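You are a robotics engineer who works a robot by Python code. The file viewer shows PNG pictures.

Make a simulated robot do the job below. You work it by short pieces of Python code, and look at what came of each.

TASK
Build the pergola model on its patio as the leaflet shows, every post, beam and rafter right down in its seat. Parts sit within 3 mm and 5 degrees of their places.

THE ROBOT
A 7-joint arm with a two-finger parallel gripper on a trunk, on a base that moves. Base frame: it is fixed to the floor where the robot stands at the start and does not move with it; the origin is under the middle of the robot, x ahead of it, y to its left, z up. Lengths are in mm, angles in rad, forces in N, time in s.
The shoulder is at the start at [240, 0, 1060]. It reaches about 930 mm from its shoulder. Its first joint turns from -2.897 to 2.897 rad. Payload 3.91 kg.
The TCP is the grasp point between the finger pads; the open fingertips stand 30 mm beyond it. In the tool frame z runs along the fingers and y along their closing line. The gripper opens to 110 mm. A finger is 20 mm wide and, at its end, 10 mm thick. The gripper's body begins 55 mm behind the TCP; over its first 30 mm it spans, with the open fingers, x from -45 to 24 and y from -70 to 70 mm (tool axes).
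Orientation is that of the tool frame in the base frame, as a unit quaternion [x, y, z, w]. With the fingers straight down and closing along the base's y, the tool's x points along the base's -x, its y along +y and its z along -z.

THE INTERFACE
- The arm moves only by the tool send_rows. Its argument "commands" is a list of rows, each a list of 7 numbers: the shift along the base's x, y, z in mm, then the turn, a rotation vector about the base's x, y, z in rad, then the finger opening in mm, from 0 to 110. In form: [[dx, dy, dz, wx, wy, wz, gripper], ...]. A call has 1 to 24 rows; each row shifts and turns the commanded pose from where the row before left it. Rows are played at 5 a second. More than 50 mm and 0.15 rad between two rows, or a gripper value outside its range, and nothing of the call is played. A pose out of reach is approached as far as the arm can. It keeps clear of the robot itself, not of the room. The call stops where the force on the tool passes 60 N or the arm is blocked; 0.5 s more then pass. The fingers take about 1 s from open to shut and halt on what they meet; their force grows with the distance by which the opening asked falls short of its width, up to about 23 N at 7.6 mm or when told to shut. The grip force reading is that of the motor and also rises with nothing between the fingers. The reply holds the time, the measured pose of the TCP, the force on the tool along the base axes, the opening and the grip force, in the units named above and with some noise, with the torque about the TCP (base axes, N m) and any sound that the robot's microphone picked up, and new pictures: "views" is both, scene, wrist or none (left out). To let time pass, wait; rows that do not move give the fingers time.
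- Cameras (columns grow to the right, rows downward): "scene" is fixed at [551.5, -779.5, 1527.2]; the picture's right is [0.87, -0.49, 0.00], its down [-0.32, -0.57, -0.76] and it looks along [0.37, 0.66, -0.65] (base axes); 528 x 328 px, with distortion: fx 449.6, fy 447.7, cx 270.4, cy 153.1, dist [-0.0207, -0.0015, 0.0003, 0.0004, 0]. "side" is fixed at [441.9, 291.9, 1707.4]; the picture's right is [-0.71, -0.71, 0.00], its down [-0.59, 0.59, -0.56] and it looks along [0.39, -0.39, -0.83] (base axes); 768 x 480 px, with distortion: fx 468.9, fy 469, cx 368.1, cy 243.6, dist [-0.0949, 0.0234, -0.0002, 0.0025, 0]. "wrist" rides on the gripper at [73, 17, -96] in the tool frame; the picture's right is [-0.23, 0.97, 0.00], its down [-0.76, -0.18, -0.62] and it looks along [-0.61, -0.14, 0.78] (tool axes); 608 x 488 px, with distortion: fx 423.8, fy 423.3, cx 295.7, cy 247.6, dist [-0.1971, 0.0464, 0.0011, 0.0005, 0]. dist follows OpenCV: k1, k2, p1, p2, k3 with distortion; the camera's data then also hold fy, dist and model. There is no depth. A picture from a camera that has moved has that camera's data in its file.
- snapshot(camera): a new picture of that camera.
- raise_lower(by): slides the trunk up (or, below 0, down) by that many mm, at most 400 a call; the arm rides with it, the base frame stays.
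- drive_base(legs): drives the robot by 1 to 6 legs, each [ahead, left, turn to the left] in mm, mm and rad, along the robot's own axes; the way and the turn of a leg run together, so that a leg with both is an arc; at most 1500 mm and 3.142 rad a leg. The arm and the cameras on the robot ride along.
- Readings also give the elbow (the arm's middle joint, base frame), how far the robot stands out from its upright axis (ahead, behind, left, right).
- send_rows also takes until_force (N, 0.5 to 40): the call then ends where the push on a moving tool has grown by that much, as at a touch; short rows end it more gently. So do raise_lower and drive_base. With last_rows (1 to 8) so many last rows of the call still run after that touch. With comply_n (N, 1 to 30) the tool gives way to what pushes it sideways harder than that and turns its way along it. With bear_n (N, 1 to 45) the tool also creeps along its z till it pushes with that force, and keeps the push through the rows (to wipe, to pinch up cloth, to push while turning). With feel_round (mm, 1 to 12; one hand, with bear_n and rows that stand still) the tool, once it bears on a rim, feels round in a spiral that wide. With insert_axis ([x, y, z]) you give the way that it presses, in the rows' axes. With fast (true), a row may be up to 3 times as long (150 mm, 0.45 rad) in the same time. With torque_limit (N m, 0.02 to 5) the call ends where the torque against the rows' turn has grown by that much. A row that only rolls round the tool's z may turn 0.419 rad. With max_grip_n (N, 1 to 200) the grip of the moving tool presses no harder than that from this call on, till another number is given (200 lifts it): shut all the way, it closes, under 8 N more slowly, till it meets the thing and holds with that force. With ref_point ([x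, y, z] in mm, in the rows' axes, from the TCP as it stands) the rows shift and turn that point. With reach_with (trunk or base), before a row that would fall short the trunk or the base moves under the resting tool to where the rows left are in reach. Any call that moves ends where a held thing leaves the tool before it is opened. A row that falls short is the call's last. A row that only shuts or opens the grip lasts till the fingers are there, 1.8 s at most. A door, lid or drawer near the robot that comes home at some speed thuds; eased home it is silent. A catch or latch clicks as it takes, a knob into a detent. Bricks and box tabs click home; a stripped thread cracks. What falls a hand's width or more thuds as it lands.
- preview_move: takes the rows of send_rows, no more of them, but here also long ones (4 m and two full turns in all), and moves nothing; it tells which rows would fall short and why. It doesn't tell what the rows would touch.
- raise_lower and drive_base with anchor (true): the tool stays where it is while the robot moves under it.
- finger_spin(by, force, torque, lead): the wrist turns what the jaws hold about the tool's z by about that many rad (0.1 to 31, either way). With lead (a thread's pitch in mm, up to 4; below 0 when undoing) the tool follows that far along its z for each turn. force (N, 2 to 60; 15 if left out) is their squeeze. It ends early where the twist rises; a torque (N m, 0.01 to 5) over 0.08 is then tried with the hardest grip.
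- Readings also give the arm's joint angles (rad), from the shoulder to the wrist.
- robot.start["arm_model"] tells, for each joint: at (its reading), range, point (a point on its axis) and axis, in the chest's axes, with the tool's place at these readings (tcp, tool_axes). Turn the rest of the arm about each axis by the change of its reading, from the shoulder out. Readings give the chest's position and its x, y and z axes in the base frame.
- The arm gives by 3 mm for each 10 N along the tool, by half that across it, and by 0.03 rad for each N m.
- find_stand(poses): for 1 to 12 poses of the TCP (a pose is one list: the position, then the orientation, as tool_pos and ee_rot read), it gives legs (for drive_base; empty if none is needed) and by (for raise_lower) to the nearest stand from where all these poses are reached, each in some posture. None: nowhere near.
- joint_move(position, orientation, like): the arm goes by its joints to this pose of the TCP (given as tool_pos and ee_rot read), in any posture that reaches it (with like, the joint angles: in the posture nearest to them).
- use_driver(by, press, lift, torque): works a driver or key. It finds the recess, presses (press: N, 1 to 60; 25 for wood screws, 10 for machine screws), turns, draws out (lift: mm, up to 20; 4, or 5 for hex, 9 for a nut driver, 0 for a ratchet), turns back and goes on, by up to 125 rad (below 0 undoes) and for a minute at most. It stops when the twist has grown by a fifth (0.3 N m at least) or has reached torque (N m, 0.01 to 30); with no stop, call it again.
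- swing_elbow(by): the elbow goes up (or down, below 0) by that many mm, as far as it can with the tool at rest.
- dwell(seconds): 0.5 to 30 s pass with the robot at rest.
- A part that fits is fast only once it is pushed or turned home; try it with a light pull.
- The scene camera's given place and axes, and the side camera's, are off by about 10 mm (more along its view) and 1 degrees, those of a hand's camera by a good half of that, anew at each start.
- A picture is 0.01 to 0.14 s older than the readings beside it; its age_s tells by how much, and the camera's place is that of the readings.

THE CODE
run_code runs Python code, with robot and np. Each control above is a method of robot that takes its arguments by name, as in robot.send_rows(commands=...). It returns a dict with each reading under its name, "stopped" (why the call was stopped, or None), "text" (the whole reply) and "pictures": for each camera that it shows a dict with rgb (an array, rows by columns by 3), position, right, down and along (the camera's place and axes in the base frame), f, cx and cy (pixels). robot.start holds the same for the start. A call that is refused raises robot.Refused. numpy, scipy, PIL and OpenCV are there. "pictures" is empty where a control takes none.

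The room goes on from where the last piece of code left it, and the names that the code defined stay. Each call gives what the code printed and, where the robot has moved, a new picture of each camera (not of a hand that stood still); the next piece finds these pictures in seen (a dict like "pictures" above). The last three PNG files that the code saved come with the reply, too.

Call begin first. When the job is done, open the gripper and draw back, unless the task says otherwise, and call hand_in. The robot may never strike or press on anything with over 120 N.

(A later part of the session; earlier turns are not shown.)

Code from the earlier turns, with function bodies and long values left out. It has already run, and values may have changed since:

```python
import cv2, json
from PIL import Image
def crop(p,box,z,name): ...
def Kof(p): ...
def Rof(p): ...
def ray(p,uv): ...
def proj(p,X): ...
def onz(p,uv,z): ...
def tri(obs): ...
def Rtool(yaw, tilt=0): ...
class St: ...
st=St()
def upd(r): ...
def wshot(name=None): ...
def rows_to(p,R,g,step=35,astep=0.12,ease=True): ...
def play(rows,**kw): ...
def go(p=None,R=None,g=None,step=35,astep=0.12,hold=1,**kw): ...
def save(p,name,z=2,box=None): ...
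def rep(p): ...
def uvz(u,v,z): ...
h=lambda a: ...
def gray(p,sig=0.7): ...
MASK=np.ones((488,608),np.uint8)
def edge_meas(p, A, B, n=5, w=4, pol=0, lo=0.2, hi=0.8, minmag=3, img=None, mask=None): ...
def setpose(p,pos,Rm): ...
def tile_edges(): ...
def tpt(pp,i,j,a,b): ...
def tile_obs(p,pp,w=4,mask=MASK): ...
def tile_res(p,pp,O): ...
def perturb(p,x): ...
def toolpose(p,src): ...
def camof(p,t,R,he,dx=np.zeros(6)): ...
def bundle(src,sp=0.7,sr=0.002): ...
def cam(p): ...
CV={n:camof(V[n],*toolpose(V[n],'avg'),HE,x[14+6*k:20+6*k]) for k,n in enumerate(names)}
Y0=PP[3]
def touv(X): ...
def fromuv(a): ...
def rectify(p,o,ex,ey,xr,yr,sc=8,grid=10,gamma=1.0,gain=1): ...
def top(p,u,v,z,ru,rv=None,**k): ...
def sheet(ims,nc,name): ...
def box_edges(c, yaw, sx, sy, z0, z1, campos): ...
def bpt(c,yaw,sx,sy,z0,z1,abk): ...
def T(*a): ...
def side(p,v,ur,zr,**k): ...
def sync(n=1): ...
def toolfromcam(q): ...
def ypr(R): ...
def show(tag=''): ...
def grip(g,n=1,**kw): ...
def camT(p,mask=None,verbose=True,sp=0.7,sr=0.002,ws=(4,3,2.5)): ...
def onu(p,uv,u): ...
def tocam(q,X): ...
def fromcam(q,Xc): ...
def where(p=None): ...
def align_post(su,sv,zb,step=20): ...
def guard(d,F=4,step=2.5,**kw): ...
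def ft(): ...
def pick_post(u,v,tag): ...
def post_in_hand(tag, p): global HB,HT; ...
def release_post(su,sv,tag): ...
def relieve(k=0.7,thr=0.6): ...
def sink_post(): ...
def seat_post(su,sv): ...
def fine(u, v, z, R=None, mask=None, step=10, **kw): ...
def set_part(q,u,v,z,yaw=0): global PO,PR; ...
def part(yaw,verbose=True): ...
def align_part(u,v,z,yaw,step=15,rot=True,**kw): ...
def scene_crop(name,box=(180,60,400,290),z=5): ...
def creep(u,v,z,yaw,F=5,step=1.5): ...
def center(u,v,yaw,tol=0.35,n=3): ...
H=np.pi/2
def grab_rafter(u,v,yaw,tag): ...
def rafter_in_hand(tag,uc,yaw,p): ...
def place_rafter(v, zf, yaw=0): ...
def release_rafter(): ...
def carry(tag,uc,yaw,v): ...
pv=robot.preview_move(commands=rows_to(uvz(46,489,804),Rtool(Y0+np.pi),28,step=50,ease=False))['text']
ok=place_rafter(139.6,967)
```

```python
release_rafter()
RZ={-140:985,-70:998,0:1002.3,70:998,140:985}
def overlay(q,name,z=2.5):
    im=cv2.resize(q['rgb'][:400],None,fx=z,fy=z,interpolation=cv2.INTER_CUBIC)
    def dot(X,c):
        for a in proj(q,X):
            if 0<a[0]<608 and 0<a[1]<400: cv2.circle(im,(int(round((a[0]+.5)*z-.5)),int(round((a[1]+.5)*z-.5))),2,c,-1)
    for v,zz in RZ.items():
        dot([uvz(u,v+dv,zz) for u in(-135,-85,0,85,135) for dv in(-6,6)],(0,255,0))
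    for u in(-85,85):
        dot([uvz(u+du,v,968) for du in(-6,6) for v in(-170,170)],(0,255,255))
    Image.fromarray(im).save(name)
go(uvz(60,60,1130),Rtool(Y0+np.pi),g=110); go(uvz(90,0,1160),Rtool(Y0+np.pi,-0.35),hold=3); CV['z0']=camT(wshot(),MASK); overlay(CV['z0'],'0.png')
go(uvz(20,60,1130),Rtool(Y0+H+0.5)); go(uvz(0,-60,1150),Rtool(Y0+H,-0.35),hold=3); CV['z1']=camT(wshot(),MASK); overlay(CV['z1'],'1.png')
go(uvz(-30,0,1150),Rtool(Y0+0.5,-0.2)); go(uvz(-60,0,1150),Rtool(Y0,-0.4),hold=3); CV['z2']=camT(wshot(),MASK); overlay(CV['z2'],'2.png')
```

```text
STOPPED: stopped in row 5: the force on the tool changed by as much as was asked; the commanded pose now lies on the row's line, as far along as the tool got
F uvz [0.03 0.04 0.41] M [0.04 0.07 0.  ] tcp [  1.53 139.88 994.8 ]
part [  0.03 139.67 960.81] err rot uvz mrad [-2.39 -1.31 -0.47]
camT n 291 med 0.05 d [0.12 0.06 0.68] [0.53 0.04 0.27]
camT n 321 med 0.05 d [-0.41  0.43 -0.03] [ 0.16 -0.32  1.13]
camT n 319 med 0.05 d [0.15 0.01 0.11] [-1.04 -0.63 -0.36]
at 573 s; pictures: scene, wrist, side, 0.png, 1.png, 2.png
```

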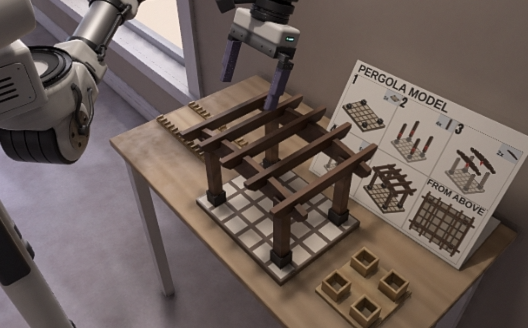

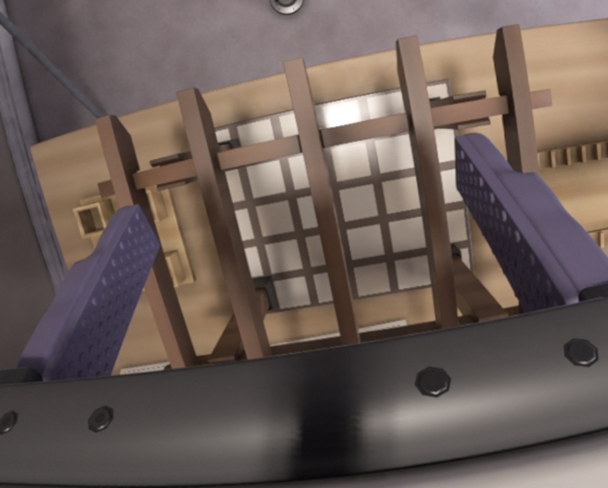

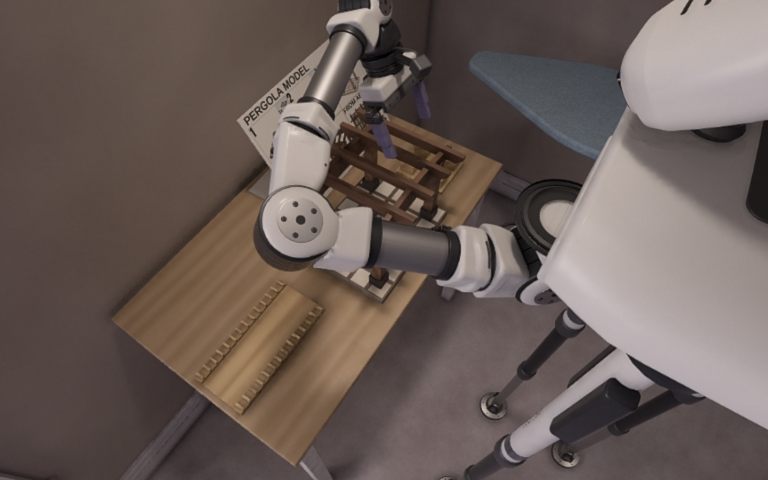

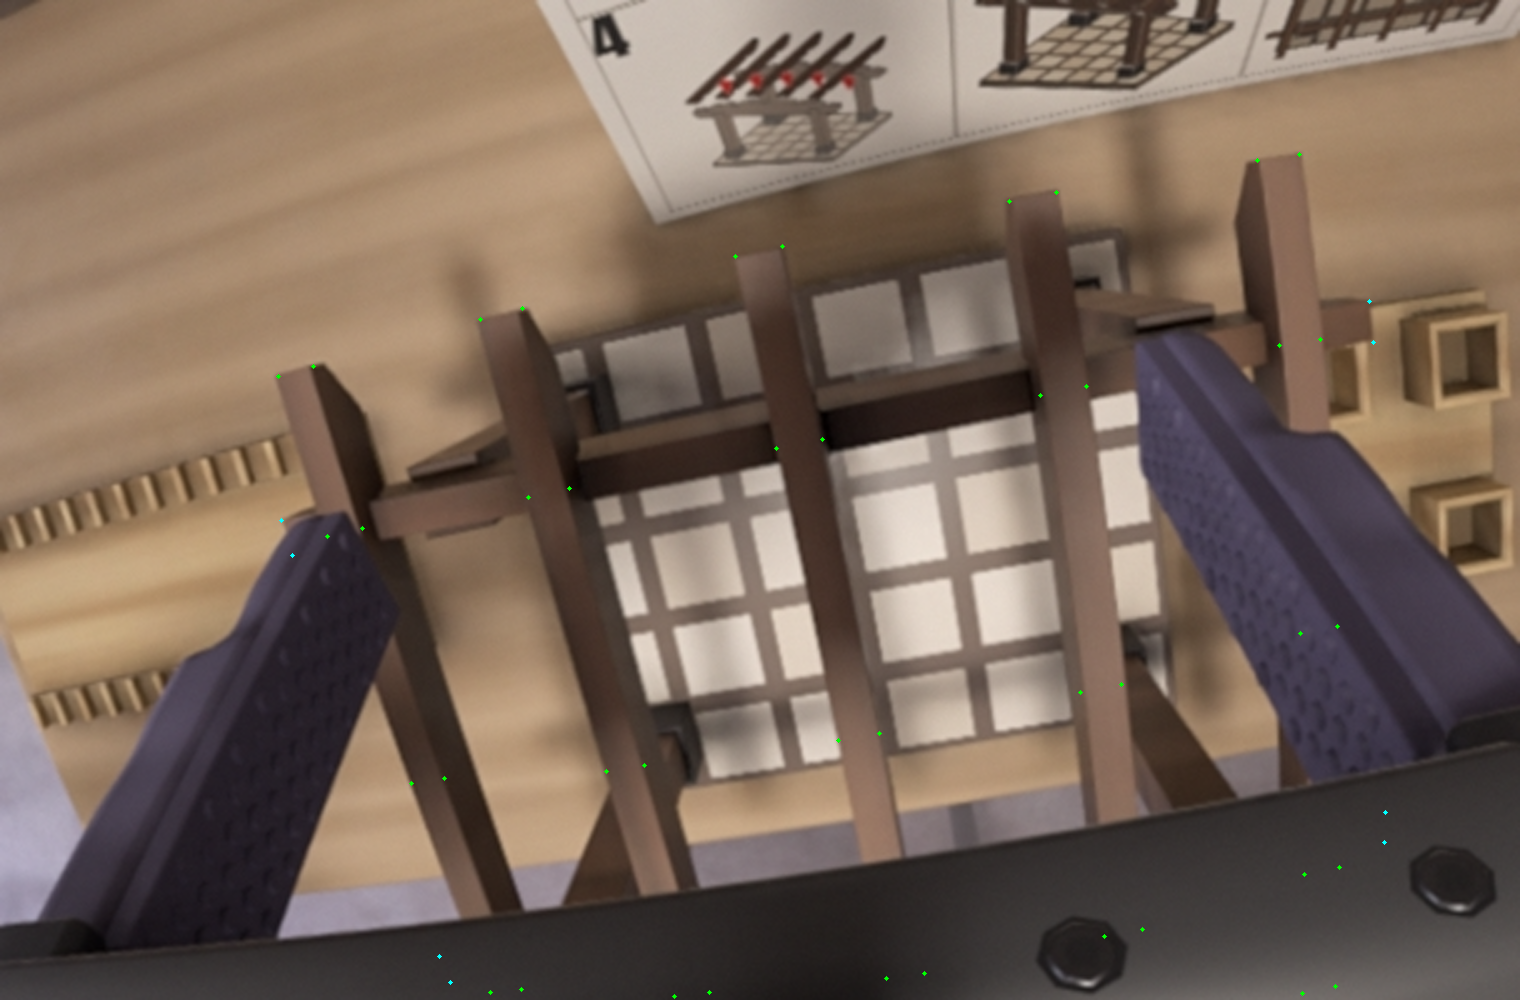

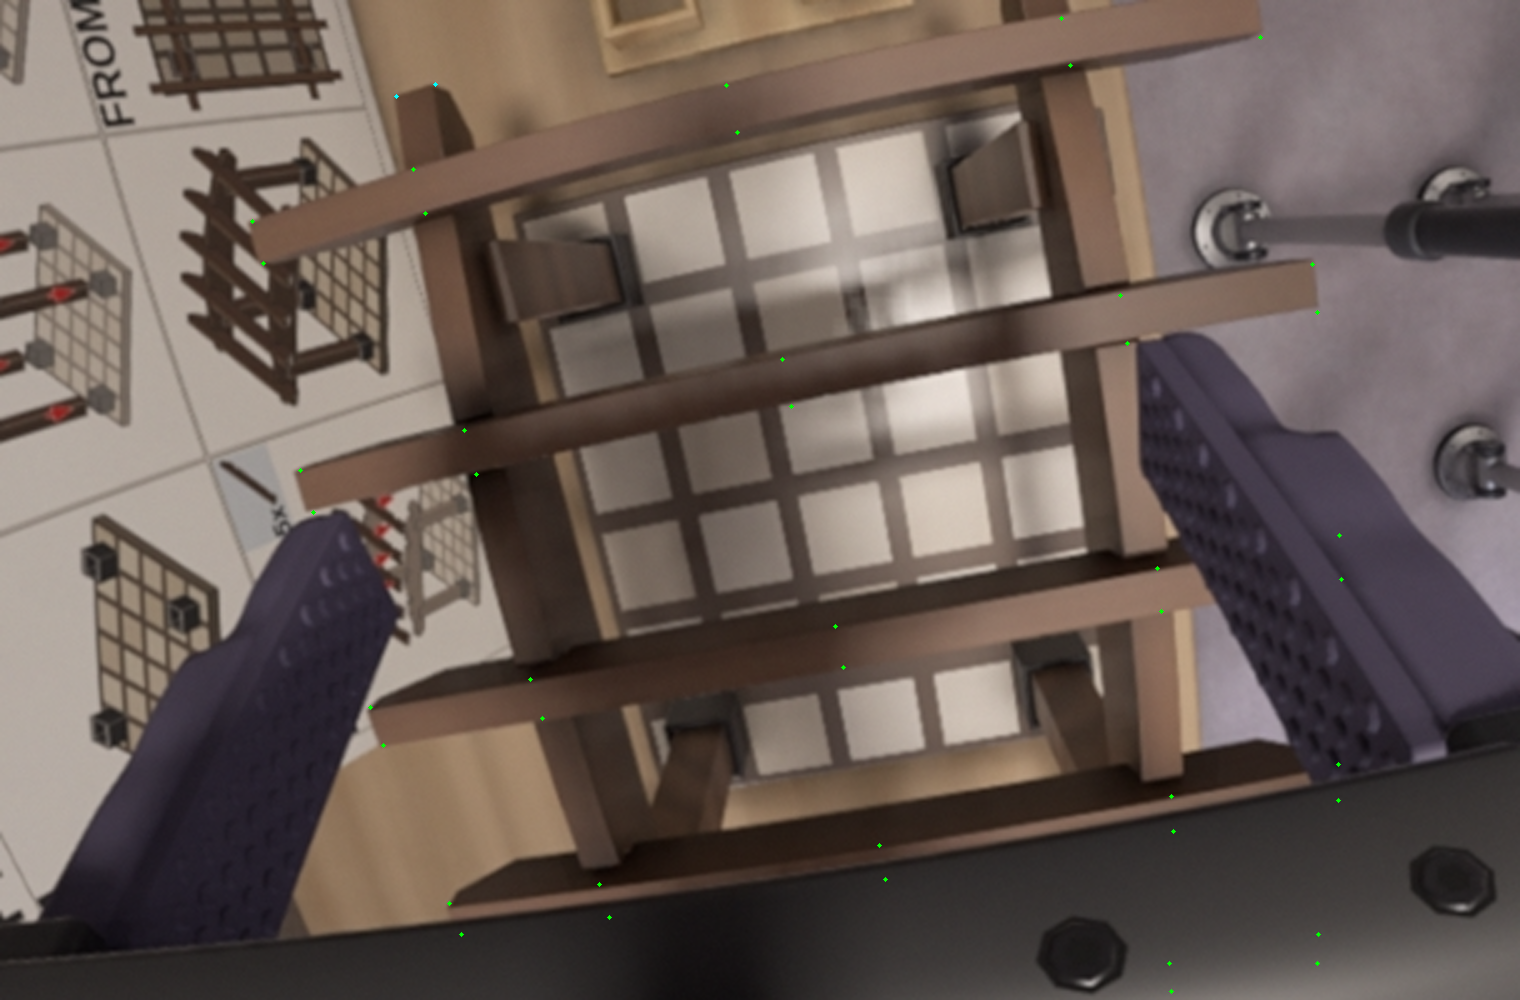

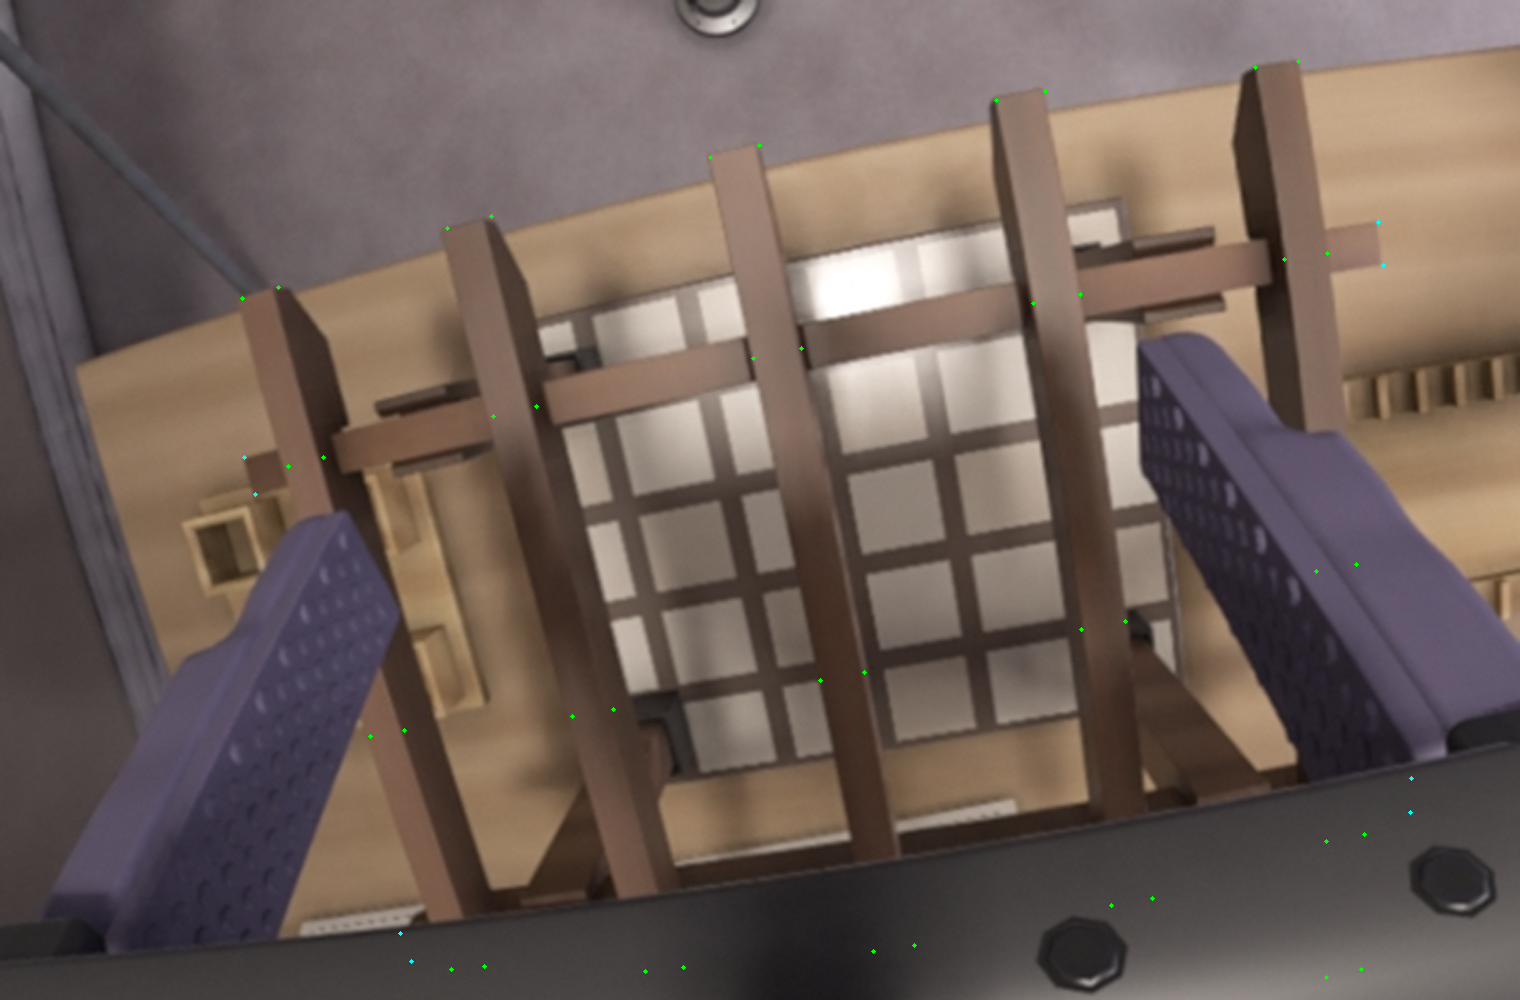

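```python
go(uvz(-100,150,1170),Rtool(Y0),g=110); go(uvz(-100,380,1150),Rtool(Y0),hold=3); ft()
p=scene_crop('a.png',(165,70,395,295),5.5)
p=robot.snapshot(camera='side')['pictures']['side']; crop(p,(270,90,490,310),5.5,'b.png')
```

```text
F uvz [-0.37  0.07 -0.01] M [0.01 0.01 0.02] tcp [ -98.46  379.04 1150.6 ]
at 579 s; pictures: scene, wrist, side, a.png, b.png
```

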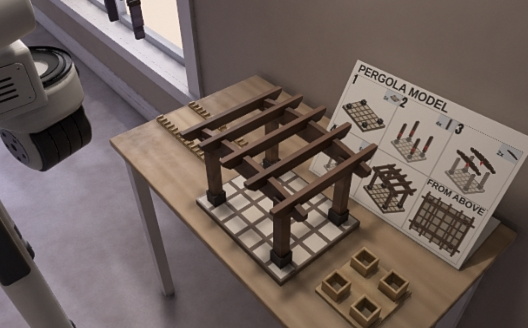

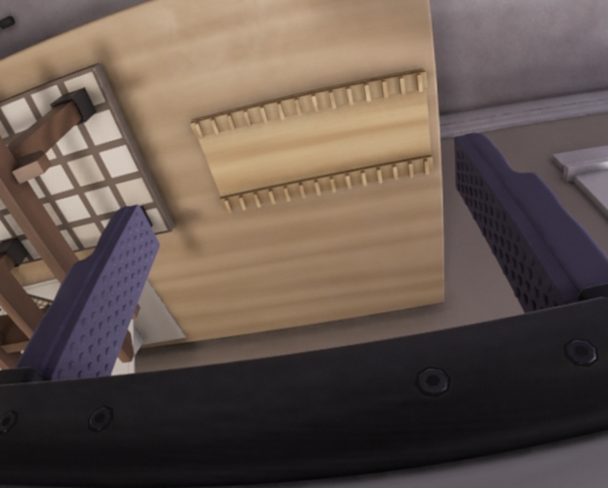

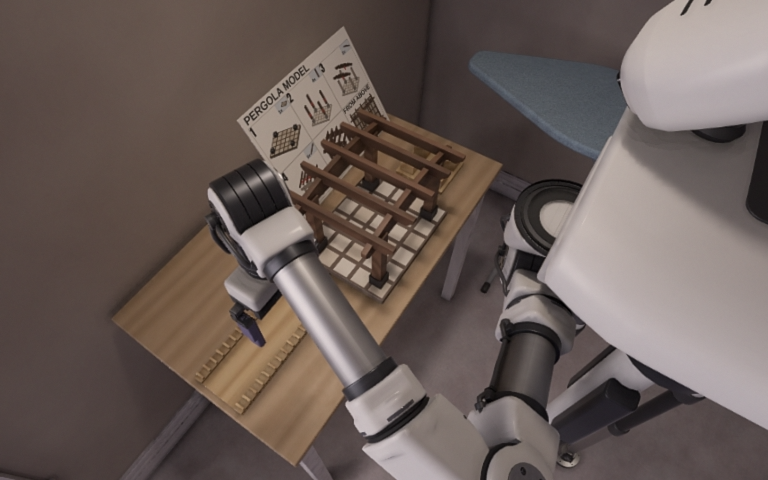

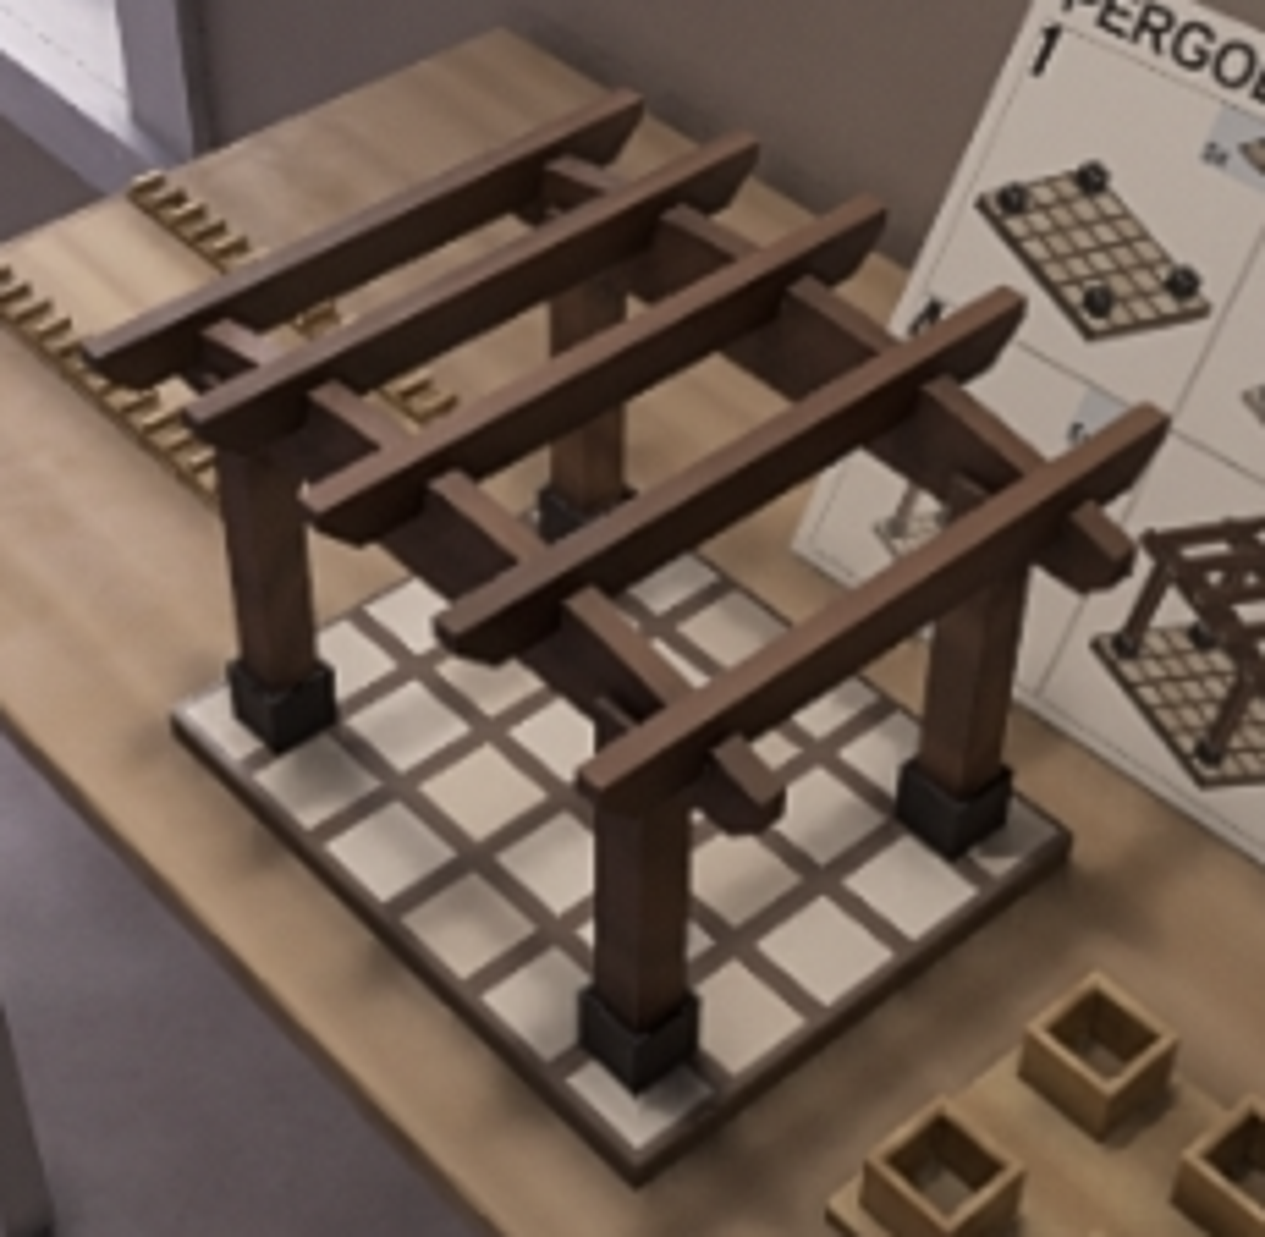

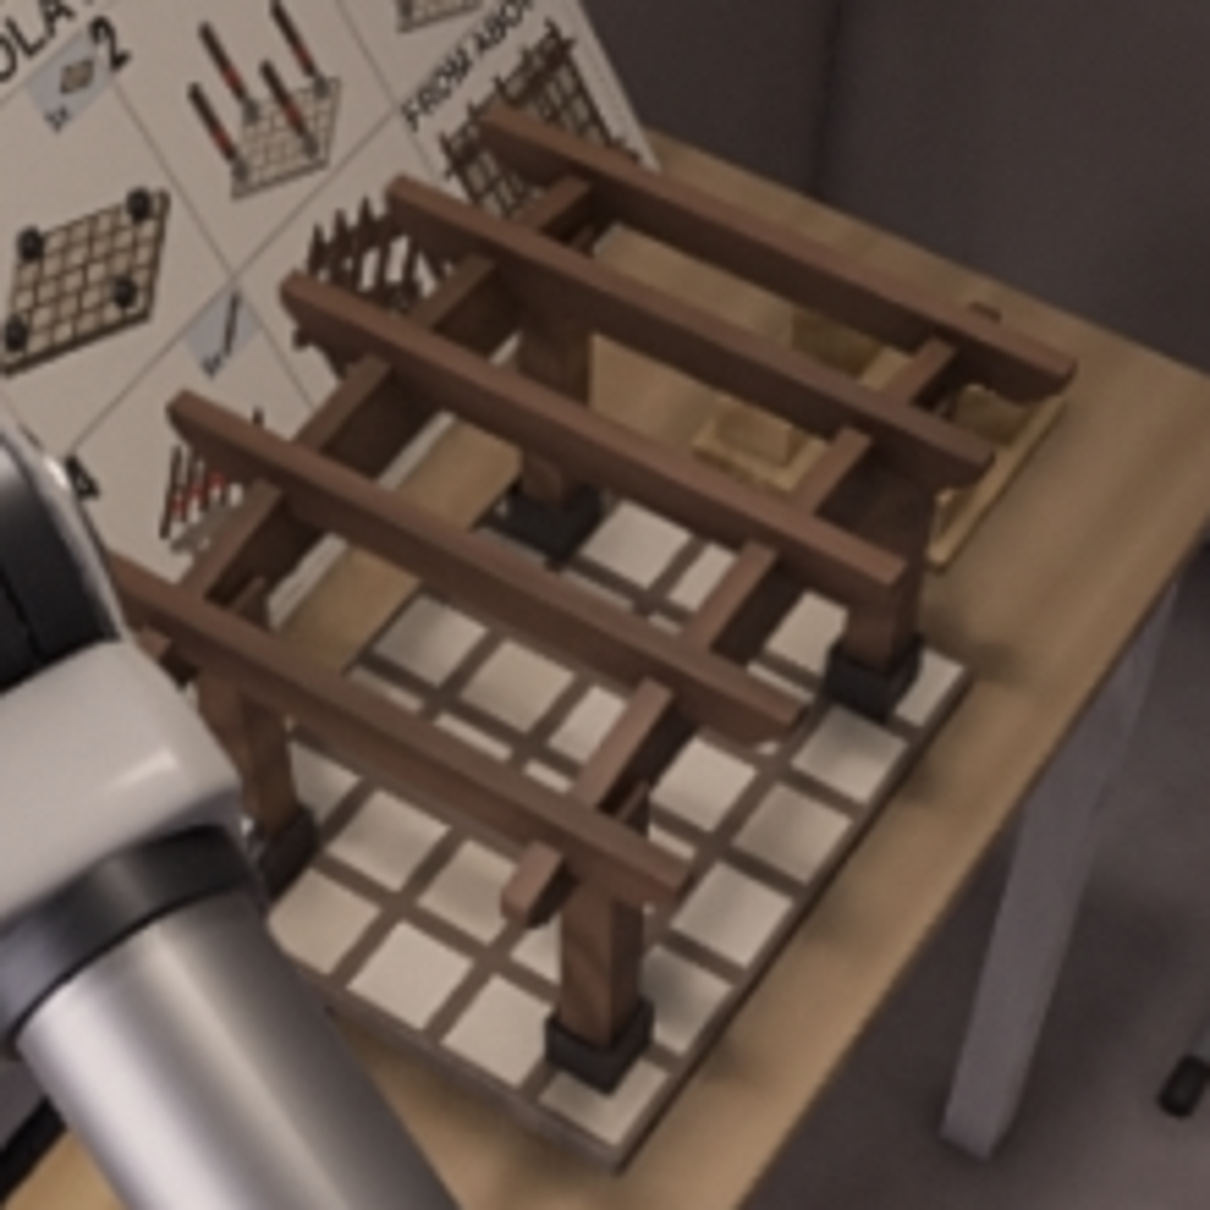

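Request:
hand_in()

```text
Handed in.
```

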